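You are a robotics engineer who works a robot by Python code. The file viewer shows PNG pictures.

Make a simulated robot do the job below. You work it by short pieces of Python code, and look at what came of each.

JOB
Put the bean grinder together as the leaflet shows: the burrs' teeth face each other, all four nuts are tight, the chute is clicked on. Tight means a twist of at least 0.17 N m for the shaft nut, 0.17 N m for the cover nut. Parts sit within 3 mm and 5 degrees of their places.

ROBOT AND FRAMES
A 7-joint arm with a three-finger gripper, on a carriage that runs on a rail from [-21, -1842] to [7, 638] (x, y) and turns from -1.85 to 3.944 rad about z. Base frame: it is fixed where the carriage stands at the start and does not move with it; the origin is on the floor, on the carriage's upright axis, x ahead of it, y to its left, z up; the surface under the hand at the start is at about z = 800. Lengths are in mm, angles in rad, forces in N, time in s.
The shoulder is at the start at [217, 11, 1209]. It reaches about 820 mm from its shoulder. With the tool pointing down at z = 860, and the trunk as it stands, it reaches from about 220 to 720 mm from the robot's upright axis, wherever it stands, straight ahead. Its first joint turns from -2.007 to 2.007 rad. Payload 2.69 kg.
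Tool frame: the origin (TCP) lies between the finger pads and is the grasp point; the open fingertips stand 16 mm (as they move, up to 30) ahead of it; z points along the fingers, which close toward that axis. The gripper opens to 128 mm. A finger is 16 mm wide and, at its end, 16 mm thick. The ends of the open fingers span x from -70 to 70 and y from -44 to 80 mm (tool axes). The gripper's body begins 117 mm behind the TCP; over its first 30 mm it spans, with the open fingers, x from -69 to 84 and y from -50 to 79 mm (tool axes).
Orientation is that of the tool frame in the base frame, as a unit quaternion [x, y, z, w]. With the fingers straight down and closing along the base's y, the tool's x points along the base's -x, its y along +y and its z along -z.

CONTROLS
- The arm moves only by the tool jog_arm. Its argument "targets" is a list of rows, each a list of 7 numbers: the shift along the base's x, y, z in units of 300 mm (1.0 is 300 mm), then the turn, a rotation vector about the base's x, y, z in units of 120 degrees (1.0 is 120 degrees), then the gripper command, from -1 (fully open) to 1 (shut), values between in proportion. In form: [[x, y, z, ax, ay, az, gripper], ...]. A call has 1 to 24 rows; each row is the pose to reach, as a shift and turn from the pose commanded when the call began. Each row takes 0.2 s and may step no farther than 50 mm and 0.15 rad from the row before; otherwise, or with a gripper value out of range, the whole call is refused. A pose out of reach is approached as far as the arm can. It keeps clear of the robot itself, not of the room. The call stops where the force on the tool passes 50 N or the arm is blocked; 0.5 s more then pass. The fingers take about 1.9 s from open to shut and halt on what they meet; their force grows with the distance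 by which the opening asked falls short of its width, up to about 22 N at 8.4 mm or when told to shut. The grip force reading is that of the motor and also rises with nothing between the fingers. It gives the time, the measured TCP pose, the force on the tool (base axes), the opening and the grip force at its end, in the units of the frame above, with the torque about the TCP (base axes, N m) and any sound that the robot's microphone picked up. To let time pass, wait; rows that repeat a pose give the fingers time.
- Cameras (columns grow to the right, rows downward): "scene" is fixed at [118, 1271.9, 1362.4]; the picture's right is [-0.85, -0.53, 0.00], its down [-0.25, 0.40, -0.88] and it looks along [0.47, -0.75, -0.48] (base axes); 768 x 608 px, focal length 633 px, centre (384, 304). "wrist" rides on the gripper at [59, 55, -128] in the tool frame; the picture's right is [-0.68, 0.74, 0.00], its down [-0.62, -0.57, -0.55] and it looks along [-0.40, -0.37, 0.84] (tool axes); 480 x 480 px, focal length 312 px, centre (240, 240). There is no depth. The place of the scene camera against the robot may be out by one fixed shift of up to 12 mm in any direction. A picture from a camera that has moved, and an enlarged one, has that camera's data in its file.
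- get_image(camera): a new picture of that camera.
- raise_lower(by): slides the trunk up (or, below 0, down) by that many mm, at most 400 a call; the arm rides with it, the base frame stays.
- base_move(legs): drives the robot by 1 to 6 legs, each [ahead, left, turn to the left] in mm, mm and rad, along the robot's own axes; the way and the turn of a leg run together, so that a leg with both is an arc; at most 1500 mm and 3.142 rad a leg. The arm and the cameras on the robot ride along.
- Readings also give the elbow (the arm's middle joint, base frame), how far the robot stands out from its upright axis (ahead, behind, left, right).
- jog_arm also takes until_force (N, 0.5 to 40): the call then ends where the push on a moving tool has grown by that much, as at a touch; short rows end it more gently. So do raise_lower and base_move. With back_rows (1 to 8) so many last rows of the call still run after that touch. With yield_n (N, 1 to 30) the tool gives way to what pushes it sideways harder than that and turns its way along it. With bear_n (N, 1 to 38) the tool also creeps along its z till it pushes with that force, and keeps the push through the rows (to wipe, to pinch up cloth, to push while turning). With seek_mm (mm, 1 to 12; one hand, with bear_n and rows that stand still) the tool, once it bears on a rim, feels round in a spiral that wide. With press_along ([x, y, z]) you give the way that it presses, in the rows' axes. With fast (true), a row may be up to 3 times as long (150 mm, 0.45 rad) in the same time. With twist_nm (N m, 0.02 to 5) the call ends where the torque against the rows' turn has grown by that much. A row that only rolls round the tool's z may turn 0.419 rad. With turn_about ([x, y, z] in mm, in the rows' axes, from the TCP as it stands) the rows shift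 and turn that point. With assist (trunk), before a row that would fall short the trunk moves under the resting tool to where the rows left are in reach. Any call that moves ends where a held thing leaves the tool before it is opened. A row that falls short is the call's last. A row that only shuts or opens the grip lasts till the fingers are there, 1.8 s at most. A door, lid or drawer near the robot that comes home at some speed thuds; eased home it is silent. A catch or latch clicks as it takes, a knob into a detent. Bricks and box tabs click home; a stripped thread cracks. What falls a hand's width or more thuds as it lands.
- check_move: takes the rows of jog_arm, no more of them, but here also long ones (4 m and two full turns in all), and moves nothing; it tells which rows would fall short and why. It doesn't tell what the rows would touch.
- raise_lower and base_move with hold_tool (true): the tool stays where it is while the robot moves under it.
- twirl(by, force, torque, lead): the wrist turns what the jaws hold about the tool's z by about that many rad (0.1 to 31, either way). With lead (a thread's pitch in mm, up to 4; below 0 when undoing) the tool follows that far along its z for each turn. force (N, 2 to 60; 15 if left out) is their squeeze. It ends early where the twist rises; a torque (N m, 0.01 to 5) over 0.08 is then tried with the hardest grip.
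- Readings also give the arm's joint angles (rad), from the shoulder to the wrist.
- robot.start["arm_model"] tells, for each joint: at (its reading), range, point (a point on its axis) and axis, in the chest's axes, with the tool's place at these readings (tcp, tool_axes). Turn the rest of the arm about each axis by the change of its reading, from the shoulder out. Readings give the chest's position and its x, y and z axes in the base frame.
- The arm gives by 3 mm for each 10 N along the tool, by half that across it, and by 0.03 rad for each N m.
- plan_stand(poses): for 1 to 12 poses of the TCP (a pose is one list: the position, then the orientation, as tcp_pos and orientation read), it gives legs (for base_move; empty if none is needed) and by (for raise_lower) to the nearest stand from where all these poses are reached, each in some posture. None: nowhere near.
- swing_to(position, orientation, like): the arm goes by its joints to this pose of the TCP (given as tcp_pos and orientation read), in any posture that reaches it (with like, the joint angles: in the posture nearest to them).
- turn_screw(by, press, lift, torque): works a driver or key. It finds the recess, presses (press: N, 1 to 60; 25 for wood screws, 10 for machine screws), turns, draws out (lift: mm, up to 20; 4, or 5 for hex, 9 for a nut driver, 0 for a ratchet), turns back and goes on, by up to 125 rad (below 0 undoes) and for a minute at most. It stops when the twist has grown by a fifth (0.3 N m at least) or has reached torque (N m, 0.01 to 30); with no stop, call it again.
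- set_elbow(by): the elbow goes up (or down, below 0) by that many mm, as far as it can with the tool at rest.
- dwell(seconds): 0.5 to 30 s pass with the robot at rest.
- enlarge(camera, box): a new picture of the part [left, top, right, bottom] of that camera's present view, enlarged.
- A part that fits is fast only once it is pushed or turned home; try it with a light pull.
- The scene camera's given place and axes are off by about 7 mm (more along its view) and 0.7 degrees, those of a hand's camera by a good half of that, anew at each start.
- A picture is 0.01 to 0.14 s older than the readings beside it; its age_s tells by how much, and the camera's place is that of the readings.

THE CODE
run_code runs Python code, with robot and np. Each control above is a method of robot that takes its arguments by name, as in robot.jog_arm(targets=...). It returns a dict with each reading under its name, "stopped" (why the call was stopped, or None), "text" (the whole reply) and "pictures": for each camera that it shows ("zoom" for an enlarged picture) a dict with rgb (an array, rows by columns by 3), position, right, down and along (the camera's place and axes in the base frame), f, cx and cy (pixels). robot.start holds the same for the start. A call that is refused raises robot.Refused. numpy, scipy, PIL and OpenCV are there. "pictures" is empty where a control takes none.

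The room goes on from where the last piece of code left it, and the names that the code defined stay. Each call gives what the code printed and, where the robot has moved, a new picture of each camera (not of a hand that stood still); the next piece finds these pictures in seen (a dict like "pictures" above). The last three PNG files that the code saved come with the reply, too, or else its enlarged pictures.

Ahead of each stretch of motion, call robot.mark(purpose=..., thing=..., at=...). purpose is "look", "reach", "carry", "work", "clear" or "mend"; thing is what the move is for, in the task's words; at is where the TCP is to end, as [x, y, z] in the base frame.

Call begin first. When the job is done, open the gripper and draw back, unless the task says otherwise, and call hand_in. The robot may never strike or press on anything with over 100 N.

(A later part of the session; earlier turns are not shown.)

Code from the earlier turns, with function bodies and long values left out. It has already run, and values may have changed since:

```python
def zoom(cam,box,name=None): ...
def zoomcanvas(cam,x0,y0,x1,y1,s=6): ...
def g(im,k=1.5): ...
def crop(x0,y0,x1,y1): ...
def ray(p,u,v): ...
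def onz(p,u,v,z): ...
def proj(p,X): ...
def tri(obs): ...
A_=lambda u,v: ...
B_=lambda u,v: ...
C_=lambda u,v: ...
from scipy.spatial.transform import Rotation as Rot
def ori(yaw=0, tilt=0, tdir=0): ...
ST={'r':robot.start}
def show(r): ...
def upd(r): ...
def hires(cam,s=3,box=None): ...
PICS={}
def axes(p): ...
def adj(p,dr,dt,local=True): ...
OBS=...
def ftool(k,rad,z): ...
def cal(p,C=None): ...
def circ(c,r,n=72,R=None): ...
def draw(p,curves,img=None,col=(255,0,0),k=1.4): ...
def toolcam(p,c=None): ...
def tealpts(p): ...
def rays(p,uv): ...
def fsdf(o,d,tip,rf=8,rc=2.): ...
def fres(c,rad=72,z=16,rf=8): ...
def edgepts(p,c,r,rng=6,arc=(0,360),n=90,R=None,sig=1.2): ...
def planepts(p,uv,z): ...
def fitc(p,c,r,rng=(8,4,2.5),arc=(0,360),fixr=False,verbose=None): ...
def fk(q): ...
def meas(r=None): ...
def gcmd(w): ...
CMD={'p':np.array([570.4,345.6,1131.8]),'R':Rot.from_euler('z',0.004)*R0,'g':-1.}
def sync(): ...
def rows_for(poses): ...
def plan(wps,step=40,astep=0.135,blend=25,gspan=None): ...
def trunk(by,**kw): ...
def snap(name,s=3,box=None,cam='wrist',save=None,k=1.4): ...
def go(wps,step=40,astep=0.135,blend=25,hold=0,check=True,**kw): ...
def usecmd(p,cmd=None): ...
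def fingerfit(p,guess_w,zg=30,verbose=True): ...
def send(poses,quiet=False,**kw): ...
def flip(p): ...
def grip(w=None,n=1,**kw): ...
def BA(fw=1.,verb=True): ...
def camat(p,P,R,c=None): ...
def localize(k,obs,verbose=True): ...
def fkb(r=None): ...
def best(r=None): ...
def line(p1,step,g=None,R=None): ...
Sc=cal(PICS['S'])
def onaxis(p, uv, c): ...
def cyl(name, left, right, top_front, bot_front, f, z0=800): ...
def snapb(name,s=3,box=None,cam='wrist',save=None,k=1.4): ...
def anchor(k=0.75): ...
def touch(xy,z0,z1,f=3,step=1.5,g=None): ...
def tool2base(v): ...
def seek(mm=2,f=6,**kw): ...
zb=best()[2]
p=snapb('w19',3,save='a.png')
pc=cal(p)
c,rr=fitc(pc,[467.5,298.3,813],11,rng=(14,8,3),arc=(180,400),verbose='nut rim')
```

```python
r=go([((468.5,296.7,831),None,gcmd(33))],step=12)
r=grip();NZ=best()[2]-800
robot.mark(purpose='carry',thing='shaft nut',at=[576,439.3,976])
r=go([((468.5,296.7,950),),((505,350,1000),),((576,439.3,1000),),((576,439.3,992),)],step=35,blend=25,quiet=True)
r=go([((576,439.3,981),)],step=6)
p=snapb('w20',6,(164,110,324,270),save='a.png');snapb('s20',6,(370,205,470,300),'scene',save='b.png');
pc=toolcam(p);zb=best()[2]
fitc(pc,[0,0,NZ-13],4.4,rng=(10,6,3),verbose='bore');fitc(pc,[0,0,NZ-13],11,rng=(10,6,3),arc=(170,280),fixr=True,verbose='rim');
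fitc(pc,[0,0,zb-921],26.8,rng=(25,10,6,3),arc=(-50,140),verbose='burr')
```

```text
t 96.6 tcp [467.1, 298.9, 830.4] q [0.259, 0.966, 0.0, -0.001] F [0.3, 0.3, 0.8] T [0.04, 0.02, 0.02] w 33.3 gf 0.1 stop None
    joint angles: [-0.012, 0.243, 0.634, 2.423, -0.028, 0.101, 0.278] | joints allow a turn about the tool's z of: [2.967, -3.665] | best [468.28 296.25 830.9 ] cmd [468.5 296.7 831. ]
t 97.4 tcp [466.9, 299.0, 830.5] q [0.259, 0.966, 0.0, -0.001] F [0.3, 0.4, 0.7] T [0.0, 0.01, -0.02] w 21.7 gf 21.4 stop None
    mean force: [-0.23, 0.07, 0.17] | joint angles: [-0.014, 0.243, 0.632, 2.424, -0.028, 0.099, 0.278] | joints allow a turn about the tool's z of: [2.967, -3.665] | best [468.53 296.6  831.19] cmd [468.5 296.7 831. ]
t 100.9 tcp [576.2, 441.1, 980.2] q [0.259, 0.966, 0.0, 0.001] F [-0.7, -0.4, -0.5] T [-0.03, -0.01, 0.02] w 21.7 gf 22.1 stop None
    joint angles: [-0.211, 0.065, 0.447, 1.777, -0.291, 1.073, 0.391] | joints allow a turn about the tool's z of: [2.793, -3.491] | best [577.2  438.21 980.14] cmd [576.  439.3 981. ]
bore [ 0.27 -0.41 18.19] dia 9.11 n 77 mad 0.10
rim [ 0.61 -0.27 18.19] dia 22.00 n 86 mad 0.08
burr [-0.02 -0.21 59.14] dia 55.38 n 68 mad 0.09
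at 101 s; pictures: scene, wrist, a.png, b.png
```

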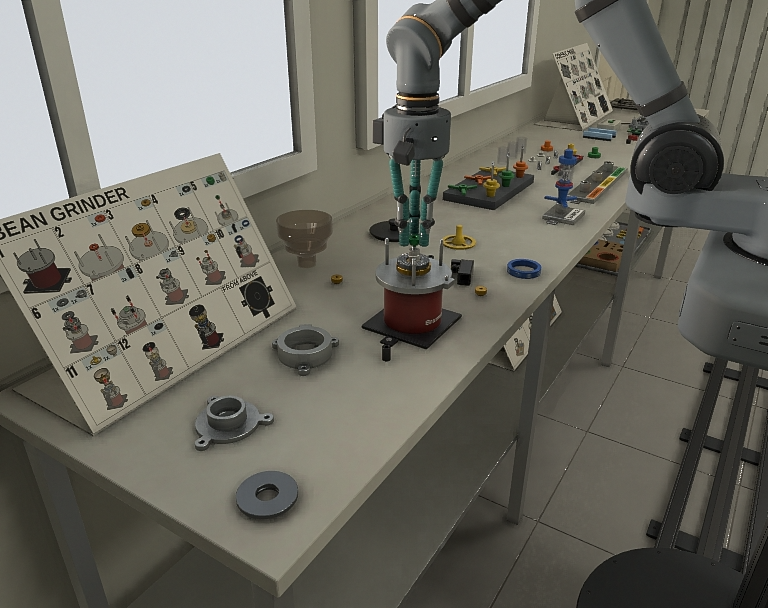

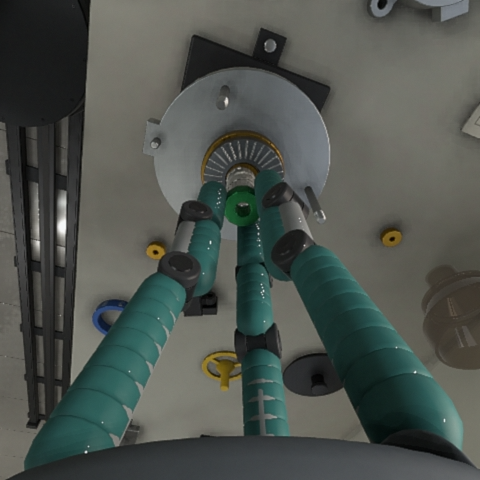

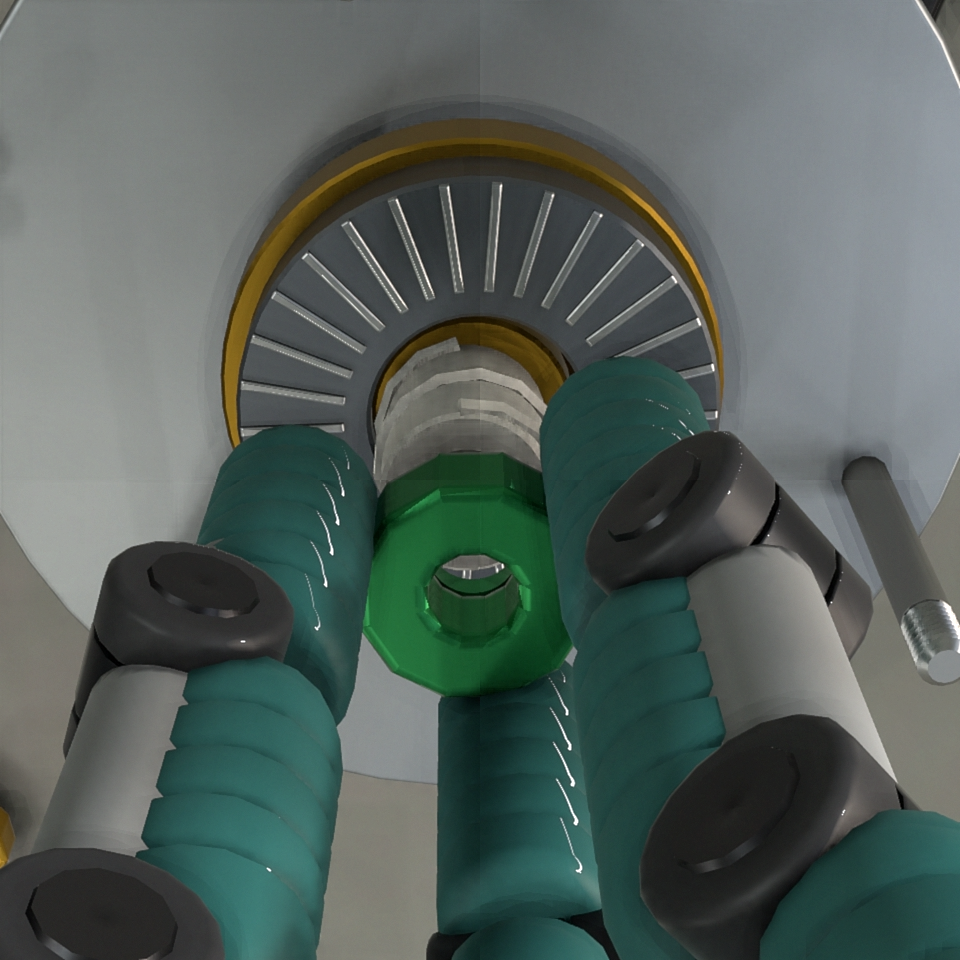

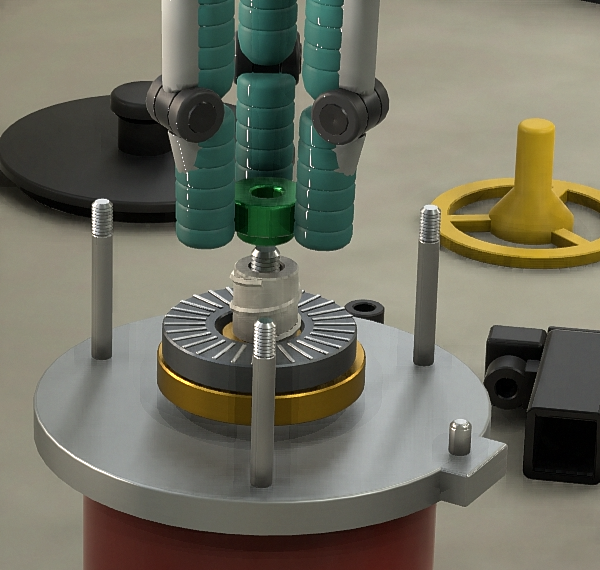

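```python
a=planepts(toolcam(PICS['w18']),np.array([[944,644.],[503,169],[252,415]]),983.4-946.4)[0]
b=planepts(pc,np.array([[944,667.]]),zb-946.4)[0]
a2=planepts(toolcam(PICS['w18']),np.array([[503,169.],[286,279],[716,350]]),983.4-921.3);b2=planepts(pc,np.array([[497,183.],[274,296],[714,367]]),zb-921.3)
print(b-a,b2-a2)
sh=np.array([1.3,1.5])+(b2-a2).mean(0)[:2];print('shaft in tool',sh,tool2base(sh-[0.45,-0.35]))
```

```text
[-0.31 -1.04 -3.26] [[ 0.06 -0.85 -3.26]
 [ 0.15 -1.3  -3.26]
 [-0.17 -0.87 -3.26]]
shaft in tool [1.31 0.49] [-0.33  1.16  0.  ]
at 101 s; pictures: none, as the robot has not moved
```

```python
r=send(line(CMD['p']+[-0.3,0.8,-2],5))
r=touch(CMD['p'][:2],978,968,f=4,step=1)
p=snapb('w21',6,(164,110,324,270),save='a.png');snapb('s21',6,(390,215,440,275),'scene',save='b.png');
```

```text
t 101.4 tcp [575.1, 442.5, 978.7] q [0.259, 0.966, -0.001, 0.002] F [0.8, 0.2, 0.2] T [0.03, 0.01, -0.04] w 21.7 gf 22.2 stop None
    joint angles: [-0.215, 0.065, 0.447, 1.782, -0.29, 1.066, 0.394] | joints allow a turn about the tool's z of: [2.793, -3.491] | best [576.33 439.82 978.9 ] cmd [575.7 440.1 979. ]
t 102.7 tcp [575.1, 441.0, 976.2] q [0.259, 0.966, -0.002, 0.001] F [-0.4, 0.1, 0.2] T [-0.01, 0.0, 0.02] w 21.7 gf 21.7 stop stopped in row 4: the force on the tool changed by as much as was asked; the commanded pose now lies on the row's line, as far along as the tool got
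    joint angles: [-0.215, 0.065, 0.452, 1.784, -0.288, 1.058, 0.398] | joints allow a turn about the tool's z of: [2.793, -3.491] | best [576.49 439.04 976.55] cmd [575.7  440.1  976.55]
at 103 s; pictures: scene, wrist, a.png, b.png
```

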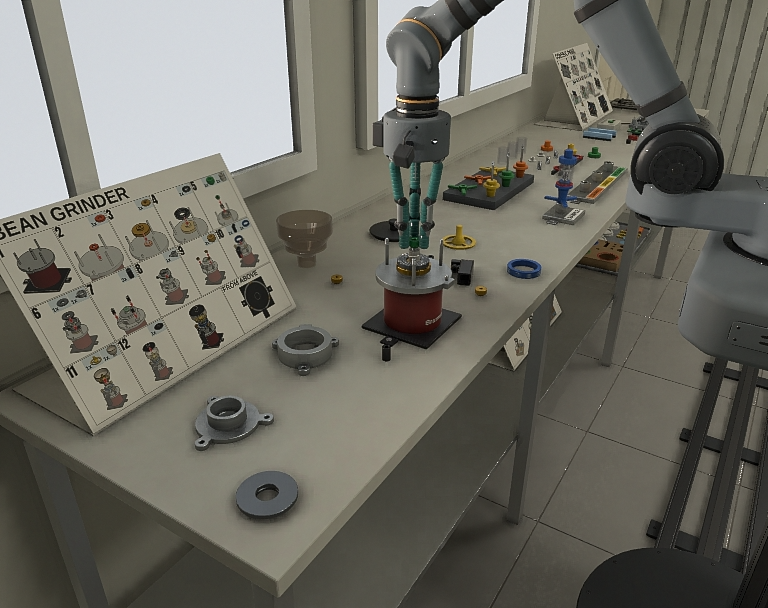

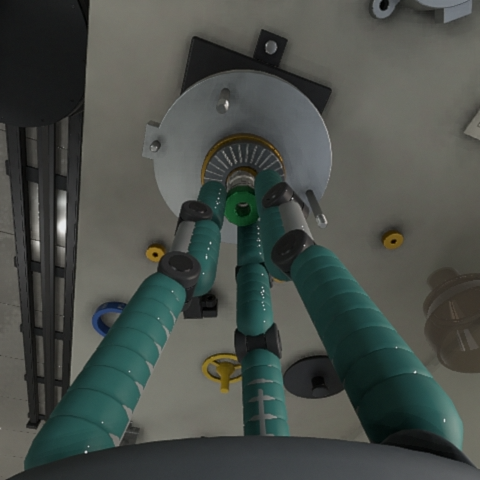

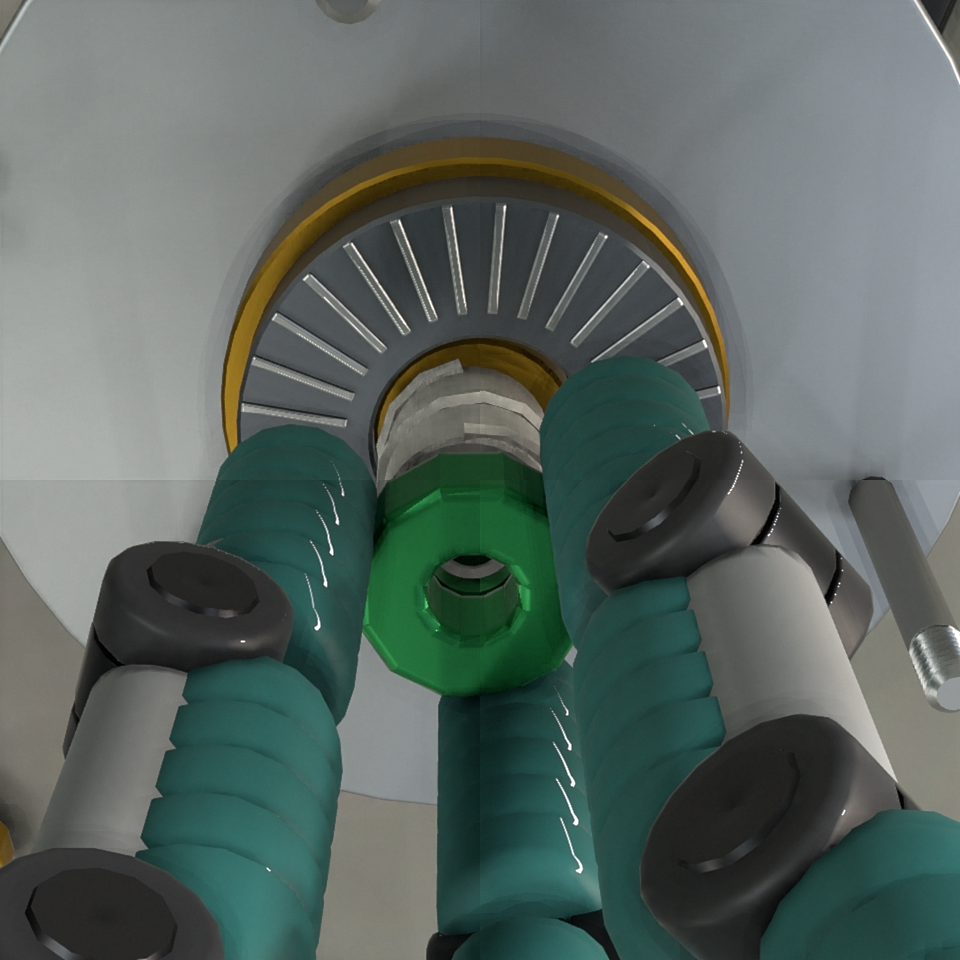

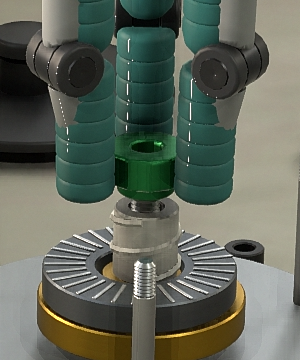

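```python
pc=toolcam(p);zb=best()[2]
b2=planepts(pc,np.array([[500,204.],[274,317],[718,391]]),zb-921.3);print(b2-a2, np.array([1.3,1.5])+(b2-a2).mean(0)[:2])
robot.mark(purpose='work',thing='shaft nut',at=[576,439.3,969])
def roll(by,n=None,dz=0,**kw):
    n=n or int(np.ceil(abs(by)/0.35))
    return send([(CMD['p']+[0,0,dz*(i+1)/n],CMD['R']*Rot.from_rotvec([0,0,by*(i+1)/n]),CMD['g']) for i in range(n)],**kw)
r=roll(2.4,bear_n=4)
snapb('s21',6,(390,215,440,275),'scene',save='b.png');
```

```text
[[-0.94 -1.39 -6.85]
 [-0.78 -1.81 -6.85]
 [-1.25 -1.66 -6.85]] [ 0.31 -0.12]
t 104.6 tcp [574.3, 441.1, 974.8] q [0.994, 0.107, -0.002, 0.0] F [-1.5, -6.2, 3.1] T [0.0, 0.01, 0.02] w 21.7 gf 22.0 stop None
    joint angles: [-0.538, 0.522, 0.503, 1.7, -0.3, 1.105, 2.649] | joints allow a turn about the tool's z of: [0.349, -5.934] | best [574.52 438.79 974.93] cmd [574.52 438.79 974.93]
at 105 s; pictures: scene, wrist, b.png
```

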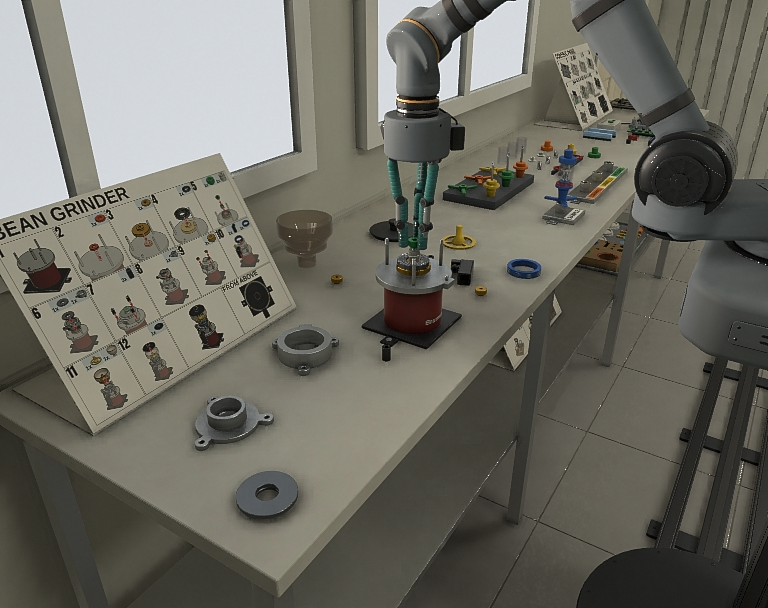

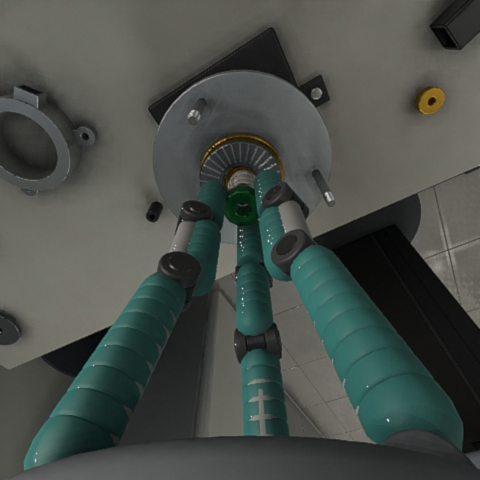

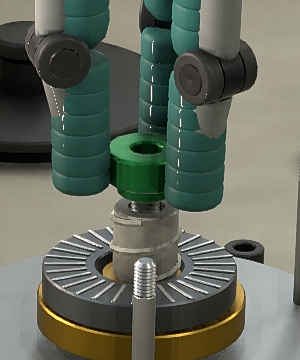

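```python
r=upd(robot.twirl(by=31,force=15,torque=0.25,lead=1.25));print(r['text']);print(best())
snapb('s21',6,(390,215,440,275),'scene',save='b.png');
```

```text
clock: 166.0
tcp_pos: [575.3, 439.7, 971.4]
orientation: [0.995, 0.101, 0.001, -0.01]
wrist_force: [-0.7, 0.9, 0.1]
mean force: [-0.09, 0.04, -0.25]
wrist_torque: [-0.01, -0.04, -0.03]
grip_width: 32.8
grip_force: 0.2
joint angles: [-0.529, 0.527, 0.503, 1.723, -0.264, 1.072, 2.646]
elbow: [369.8, 433.8, 1362.4]
trunk travel left (down, up): [-747.0, 243.0]
robot x, y, heading: [4.2, 352.1, 0.011]
stands out: [665.0, 219.0, 499.0, 2405.0]
chest position: [4.5, 351.9, 1129.8]
chest axes: [[1.0, 0.0063, 0.0], [-0.0063, 1.0, 0.0], [0.0, 0.0, 1.0]]
fingers rolled: 18.85
strokes: 7
[575.95 438.2  970.89]
at 166 s; pictures: scene, wrist, b.png
```

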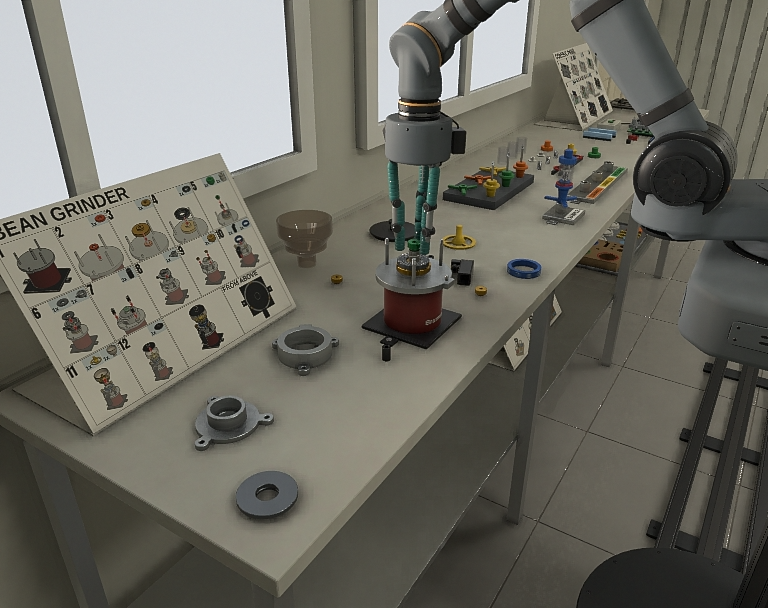

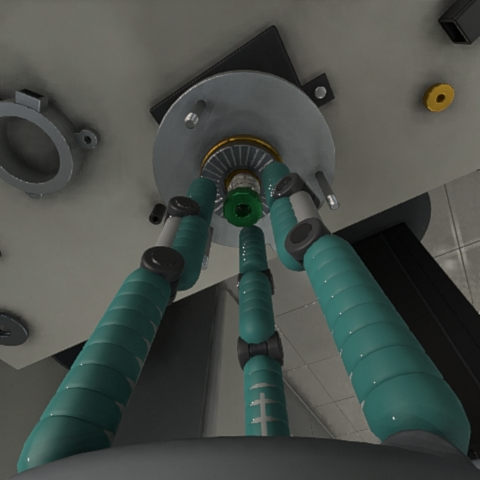

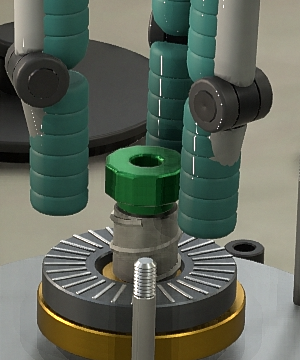

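```python
r=upd(robot.twirl(by=31,force=15,torque=0.25,lead=1.25));print(r['text']);print(best())
snapb('s21',6,(390,215,440,275),'scene',save='b.png');
```

```text
clock: 194.8
tcp_pos: [575.7, 439.3, 969.3]
orientation: [-0.162, 0.987, 0.007, -0.001]
wrist_force: [0.3, 0.1, 0.9]
mean force: [0.11, 0.01, -0.07]
wrist_torque: [0.0, 0.0, -0.03]
grip_width: 32.8
grip_force: 0.1
joint angles: [-0.087, -0.101, 0.468, 1.792, -0.26, 1.031, -0.415]
elbow: [378.9, 400.9, 1370.1]
trunk travel left (down, up): [-747.0, 243.0]
robot x, y, heading: [4.2, 352.1, 0.011]
stands out: [636.0, 219.0, 499.0, 2405.0]
chest position: [4.5, 351.9, 1129.8]
chest axes: [[1.0, 0.0063, 0.0], [-0.0063, 1.0, 0.0], [0.0, 0.0, 1.0]]
fingers rolled: 3.648
strokes: 4
stopped: the twist at the wrist rose to the torque asked for
[576.92 437.72 969.24]
at 195 s; pictures: scene, wrist, b.png
```

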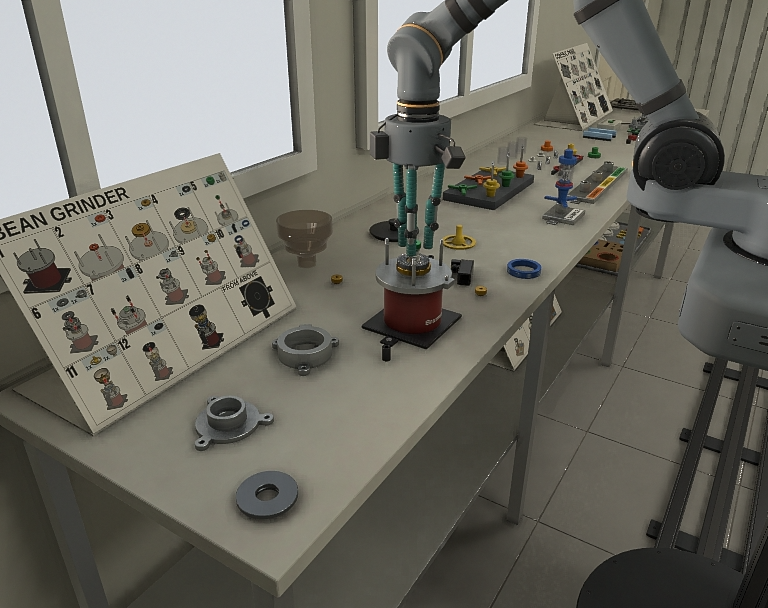

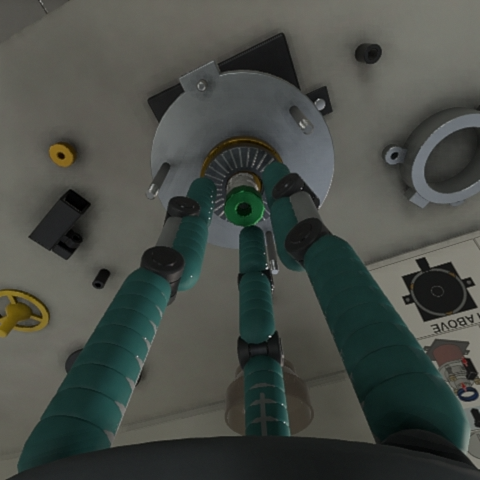

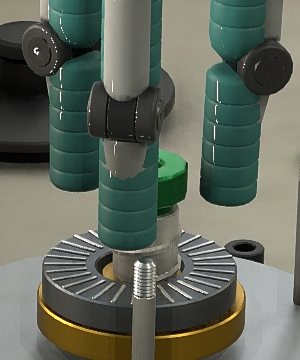

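```python
def resync():
    CMD['p']=best();CMD['R']=Rot.concatenate([meas()[1],fkb()[1]]).mean();CMD['g']=gcmd(ST['r']['grip_width'])
resync()
for n,uv in [('leaf1',(296,309)),('leaf2',(93,434))]:print(n,onz(Sc,*uv,801))
for n,uv in [('l1',B_(742,346)),('l2',B_(922,177)),('c1',B_(129,792)),('c2',B_(520,642)),('c3',B_(199,537))]:print(n,onz(Sc,*uv,808.5))
def base(dy):
    p0=np.array(ST['r']['chest position']);r=upd(robot.base_move(legs=[[0.0048*dy,dy,0]]));show(r)
    CMD['p']=CMD['p']+(np.array(r['chest position'])-p0);print(r['chest position'],best(),CMD['p']);return r
robot.mark(purpose='clear',thing='shaft nut',at=[576,439,1005])
r=go([((576.5,438,1008),ori(25),gcmd(45))],quiet=True)
robot.mark(purpose='reach',thing='grinding chamber',at=[671,617,838])
r=base(168)
p=snapb('w22',3,save='a.png')
```

```text
leaf1 [777.04 508.16 801.  ]
leaf2 [786.22 922.5  801.  ]
l1 [640.4  658.96 808.5 ]
l2 [650.   567.71 808.5 ]
c1 [645.53 863.51 808.5 ]
c2 [608.63 780.08 808.5 ]
c3 [698.6 790.2 808.5]
t 197.4 tcp [575.3, 605.3, 1008.0] q [-0.216, 0.976, -0.001, -0.001] F [-0.8, -0.5, 1.1] T [-0.01, -0.02, 0.01] w 45.2 gf 0.0 stop None
[4.7, 515.9, 1129.7] [ 575.77  603.16 1007.78] [ 576.8  602.  1007.9]
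at 197 s; pictures: scene, wrist, a.png
```

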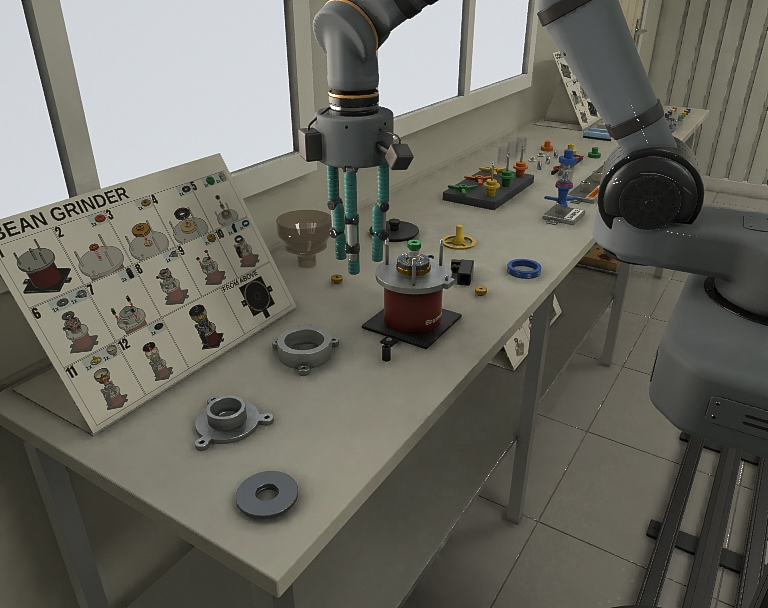

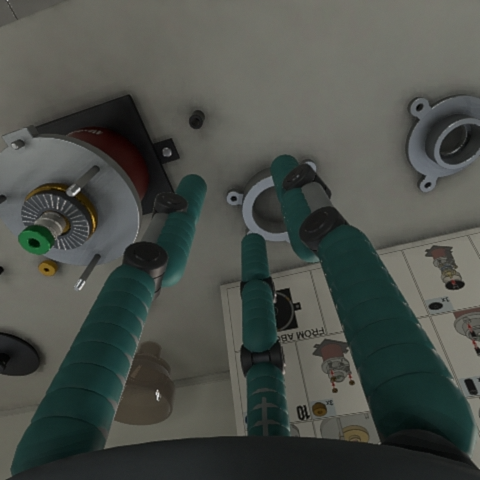

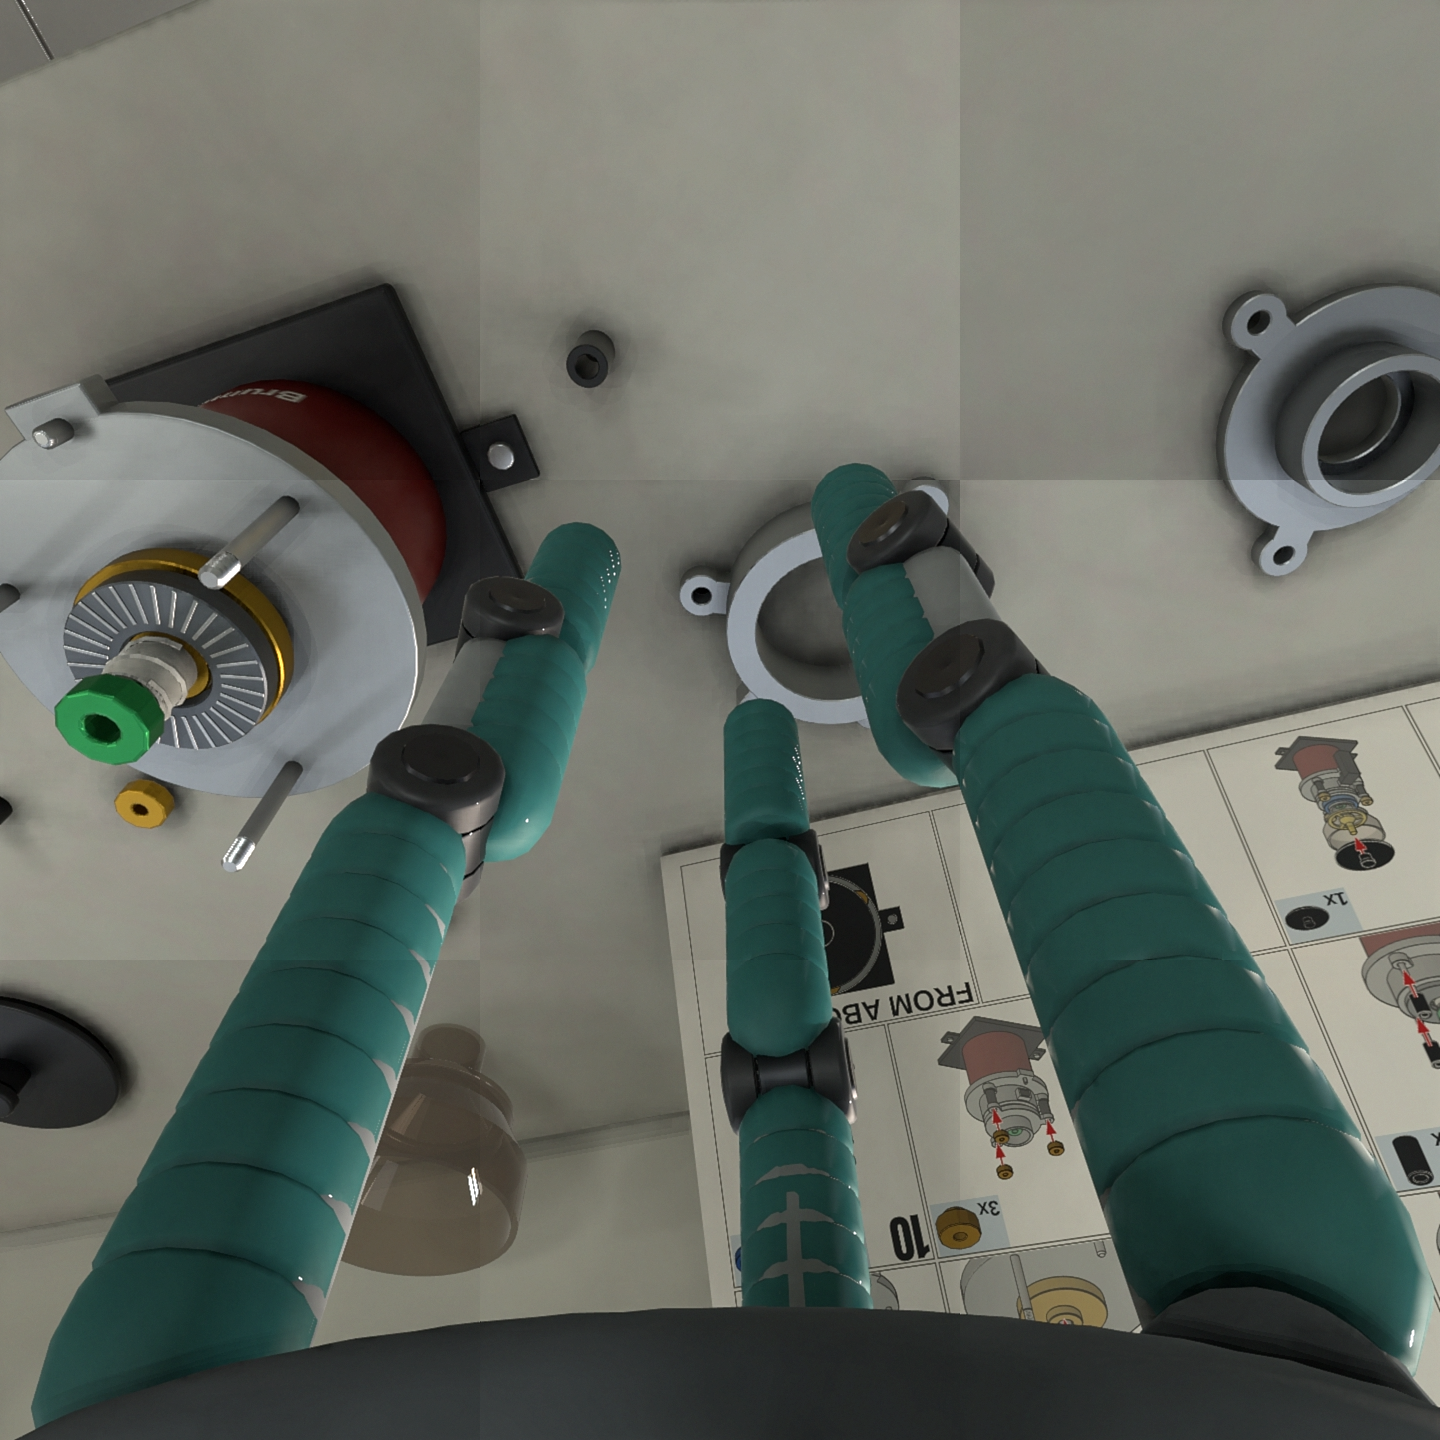

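```python
for n,u,v in [('st120',214,577),('st0',233,862),('pin',45,437),('screw',500,456),('lug',701,596),('nut2',140,809)]:OBS[n].append(('w22',u,v))
OBS['sp1']=[('w22',588,367),('S',*A_(218,880))];OBS['c2']=[('w22',1259,320),('S',*B_(520,642))];OBS['c3']=[('w22',1283,555),('S',*B_(199,537))]
OBS['sp3'].append(('w17',381,476));OBS['nut2'].append(('w17',1063,416));OBS['auger'].append(('w17',739,564));OBS['nut3'].append(('w17',477,644))
PT,s=BA()
for k in ['sp1','sp2','sp3','nut1','nut2','nut3','c2','c3','shaft','st0','st120','st240','pin','lug']:print(k,PT[k])
r=go([((671.6,616.1,950),ori(66),gcmd(104)),((671.6,616.1,872),)],blend=30)
p=snapb('w23',3,save='a.png');pc=cal(p)
c,rr=fitc(pc,[671.6,616.1,826],31.5,rng=(14,8,3),verbose='inner');fitc(pc,c,43,rng=(8,3),verbose='outer');
```

```text
{'scene': array([ 7.51,  4.56, -0.57, -0.15, 15.62,  2.59]), 'wrist': array([-9.52, -1.73, -5.45, -1.88,  2.84, -9.01])} [1.87 1.99 1.78 2.09 1.96 2.37 1.86 2.09 1.35 0.41 0.37 0.28] rms 26.14500003963376
w0 [ 1.03 -0.79 -0.13 -1.21  1.03 -0.45] [ 565.19   -6.07 1132.95]
w1 [-1.97 -0.27 -0.47 -0.24 -0.57  0.12] [ 570.16  345.03 1131.92]
w10 [-0.3   0.38 -2.45 -0.93 -0.9  -0.22] [577.17 440.38 976.75]
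w17 [-0.23  0.03  1.77 -3.29 -0.25 -0.69] [721.94 330.63 867.22]
w2 [-1.    0.32 -0.11 -0.21  0.52  1.79] [ 570.19  346.12 1033.59]
w22 [ 1.14 -0.93  2.98 -0.44 -0.61  0.61] [ 575.33  602.55 1008.39]
w3 [ 0.47 -1.3   0.51  0.89  0.27  0.86] [463.89 414.27 875.86]
w6 [ 0.76  3.36  0.44 -0.62  1.48 -0.25] [ 573.88  441.08 1007.75]
w7 [-0.03  0.2   0.03  0.81 -1.44  0.26] [575.91 436.56 979.26]
sp1 [553.02 560.65 824.92]
sp2 [657.83 216.98 825.36]
sp3 [650.1  330.47 825.89]
nut1 [518.19 277.78 815.19]
nut2 [777.   379.81 816.13]
nut3 [673.13 292.41 815.11]
c2 [608.26 777.97 809.52]
c3 [699.48 787.53 809.06]
shaft [574.28 439.87 945.81]
st0 [627.12 439.03 947.4 ]
st120 [549.21 485.13 947.1 ]
st240 [547.49 394.92 947.88]
pin [513.3  440.12 909.13]
lug [649.16 568.2  810.99]
t 199.5 tcp [672.1, 618.1, 873.4] q [-0.544, 0.839, 0.0, 0.001] F [-0.6, 0.4, -0.7] T [0.0, -0.02, 0.01] w 103.4 gf 0.0 stop None
    joint angles: [-0.014, -0.192, 0.946, 1.286, -0.284, 1.061, -1.222] | joints allow a turn about the tool's z of: [4.538, -1.745] | best [672.45 616.   873.61] cmd [671.6 616.1 872. ]
inner [672.94 618.16 826.  ] dia 63.46 n 90 mad 0.18
outer [672.84 618.32 826.  ] dia 85.85 n 89 mad 0.18
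at 199 s; pictures: scene, wrist, a.png
```

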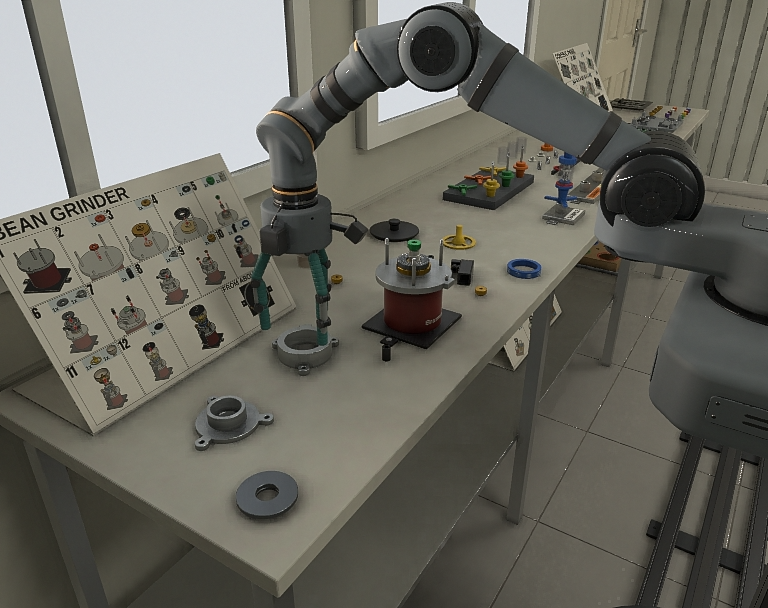

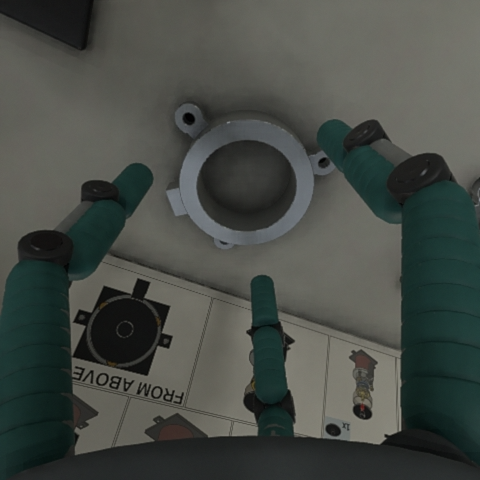

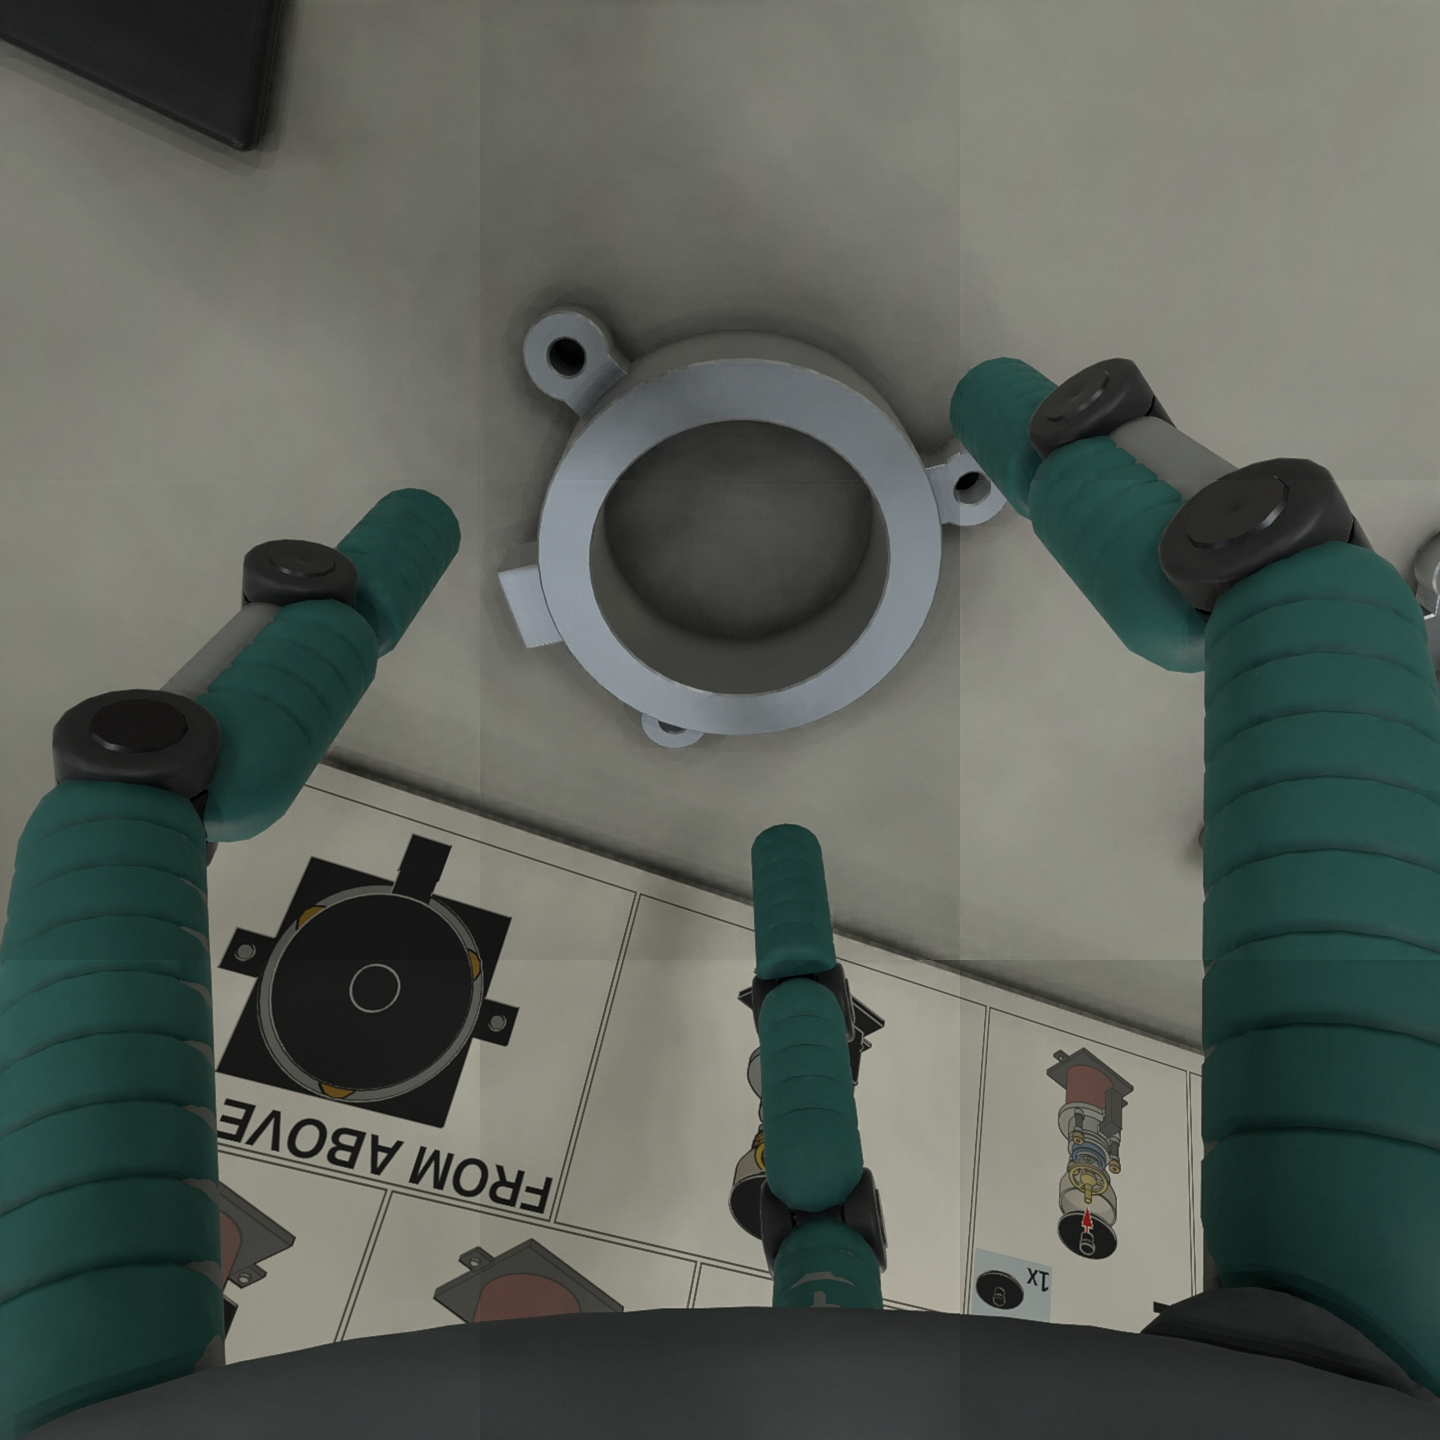

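```python
OBS['nut2']=[o for o in OBS['nut2'] if o[0]!='w22'];OBS['nut3'].append(('w22',140,809))
PT,s=BA()
for k in ['sp1','sp2','sp3','nut1','nut2','nut3','c2','c3','shaft','st0','st120','st240','pin','lug','washer']:print(k,PT[k])
pc=cal(p)
c,rr=fitc(pc,[671.6,616.1,826],31.5,rng=(14,8,3),verbose='inner');fitc(pc,c,43,rng=(8,3),verbose='outer');
for z in (808,809,810):
    L=planepts(pc,np.array([[566,356.],[972,487]]),z);print(z,L,np.linalg.norm(L[0]-L[1]),np.degrees(np.arctan2(*(L[1]-L[0])[1::-1])))
fingerfit(p,103.4,23)
```

```text
{'scene': array([ 7.16,  3.44, -0.8 ,  0.22, 16.34, -1.91]), 'wrist': array([-8.92, -1.1 , -5.22, -1.98,  3.02, -9.08])} [1.76 1.8  1.64 1.94 1.84 2.   1.72 1.92 1.3  0.38 0.34 0.27] rms 0.64839687550373
w0 [ 0.6  -0.87  0.53 -0.53 -0.18 -0.5 ] [ 565.87   -7.28 1132.9 ]
w1 [-2.34 -0.82  0.07  0.07 -0.91  0.18] [ 570.47  344.69 1131.98]
w10 [-0.35  0.33 -1.47 -0.49 -0.54 -0.42] [577.61 440.74 976.55]
w17 [ 0.26  0.06 -0.41 -1.54  0.44  0.04] [723.68 331.32 867.94]
w2 [-1.6   0.21  0.47  0.23  0.28  1.53] [ 570.63  345.88 1033.33]
w22 [ 1.14  1.51 -0.31  0.38 -0.03  0.36] [ 576.15  603.12 1008.14]
w3 [ 0.07 -2.35  1.29  0.85  0.5  -0.02] [463.85 414.5  874.98]
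w6 [ 0.22  2.69  1.26 -0.28  1.84 -0.51] [ 574.22  441.44 1007.49]
w7 [-0.2   0.01  0.83  1.22 -1.09  0.07] [576.32 436.91 979.07]
sp1 [553.47 561.17 823.48]
sp2 [658.83 216.43 824.18]
sp3 [651.21 330.1  824.17]
nut1 [518.76 277.1  813.65]
nut2 [778.97 379.42 813.22]
nut3 [674.49 291.77 813.4 ]
c2 [609.58 779.36 807.62]
c3 [701.35 788.7  806.92]
shaft [574.89 439.75 944.94]
st0 [627.82 439.12 946.58]
st120 [549.63 485.35 946.33]
st240 [548.03 394.65 947.02]
pin [513.58 440.04 907.95]
lug [650.06 568.77 809.45]
washer [463.69 414.29 805.31]
inner [672.97 618.19 826.  ] dia 63.50 n 89 mad 0.19
outer [672.85 618.37 826.  ] dia 85.90 n 88 mad 0.15
808 [[651.1  569.5  808.  ]
 [641.4  661.24 808.  ]] 92.25111785750397 96.03529468936382
809 [[650.83 569.55 809.  ]
 [641.18 660.84 809.  ]] 91.79503391073187 96.03529468936388
810 [[650.56 569.61 810.  ]
 [640.96 660.44 810.  ]] 91.33894996395975 96.03529468936378
rad,z,dx,dy [59.97 24.42 -0.5  -0.5 ] mad 0.0883743864626434 [52, 43, 50]
at 199 s; pictures: none, as the robot has not moved
```

```python
r=go([((672.5,618.2,832),None,gcmd(97))],step=14)
r=grip();CZ=best()[2]-800
robot.mark(purpose='carry',thing='grinding chamber',at=[575.5,439.5,933])
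r=go([((672.5,618.2,905),),((655,585,1000),ori(40)),((575.8,439.5,1005),ori(-61)),((575.8,439.5,997),)],step=35,blend=25,quiet=True)
r=go([((575.8,439.5,984),)],step=6)
p=snapb('w24',3,save='a.png');snapb('s24',6,(360,205,470,300),'scene',save='b.png');print(CZ)
```

```text
t 201.1 tcp [671.3, 623.4, 832.2] q [-0.544, 0.839, 0.0, 0.0] F [0.1, 0.2, 0.0] T [-0.01, -0.01, -0.01] w 96.9 gf 0.0 stop None
    joint angles: [-0.021, -0.194, 1.038, 1.281, -0.255, 0.958, -1.182] | joints allow a turn about the tool's z of: [4.363, -1.745] | best [671.97 621.09 832.34] cmd [672.5 618.2 832. ]
t 202.3 tcp [671.3, 623.2, 832.5] q [-0.544, 0.839, -0.001, 0.0] F [-0.9, -1.0, 2.3] T [-0.28, 0.11, -0.02] w 84.8 gf 22.1 stop None
    mean force: [-0.08, -0.46, 0.12] | joint angles: [-0.021, -0.194, 1.038, 1.283, -0.257, 0.956, -1.18] | joints allow a turn about the tool's z of: [4.363, -1.745] | best [671.81 620.7  832.29] cmd [672.5 618.2 832. ]
t 207.8 tcp [574.4, 443.4, 984.5] q [0.507, 0.862, -0.001, -0.001] F [0.1, 0.6, -2.0] T [0.03, 0.0, -0.01] w 84.8 gf 22.1 stop None
    joint angles: [-0.052, 0.29, 0.442, 1.765, -0.298, 1.1, 0.538] | joints allow a turn about the tool's z of: [2.618, -3.665] | best [575.   441.41 984.24] cmd [575.8 439.5 984. ]
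32.29182995975589
at 208 s; pictures: scene, wrist, a.png, b.png
```

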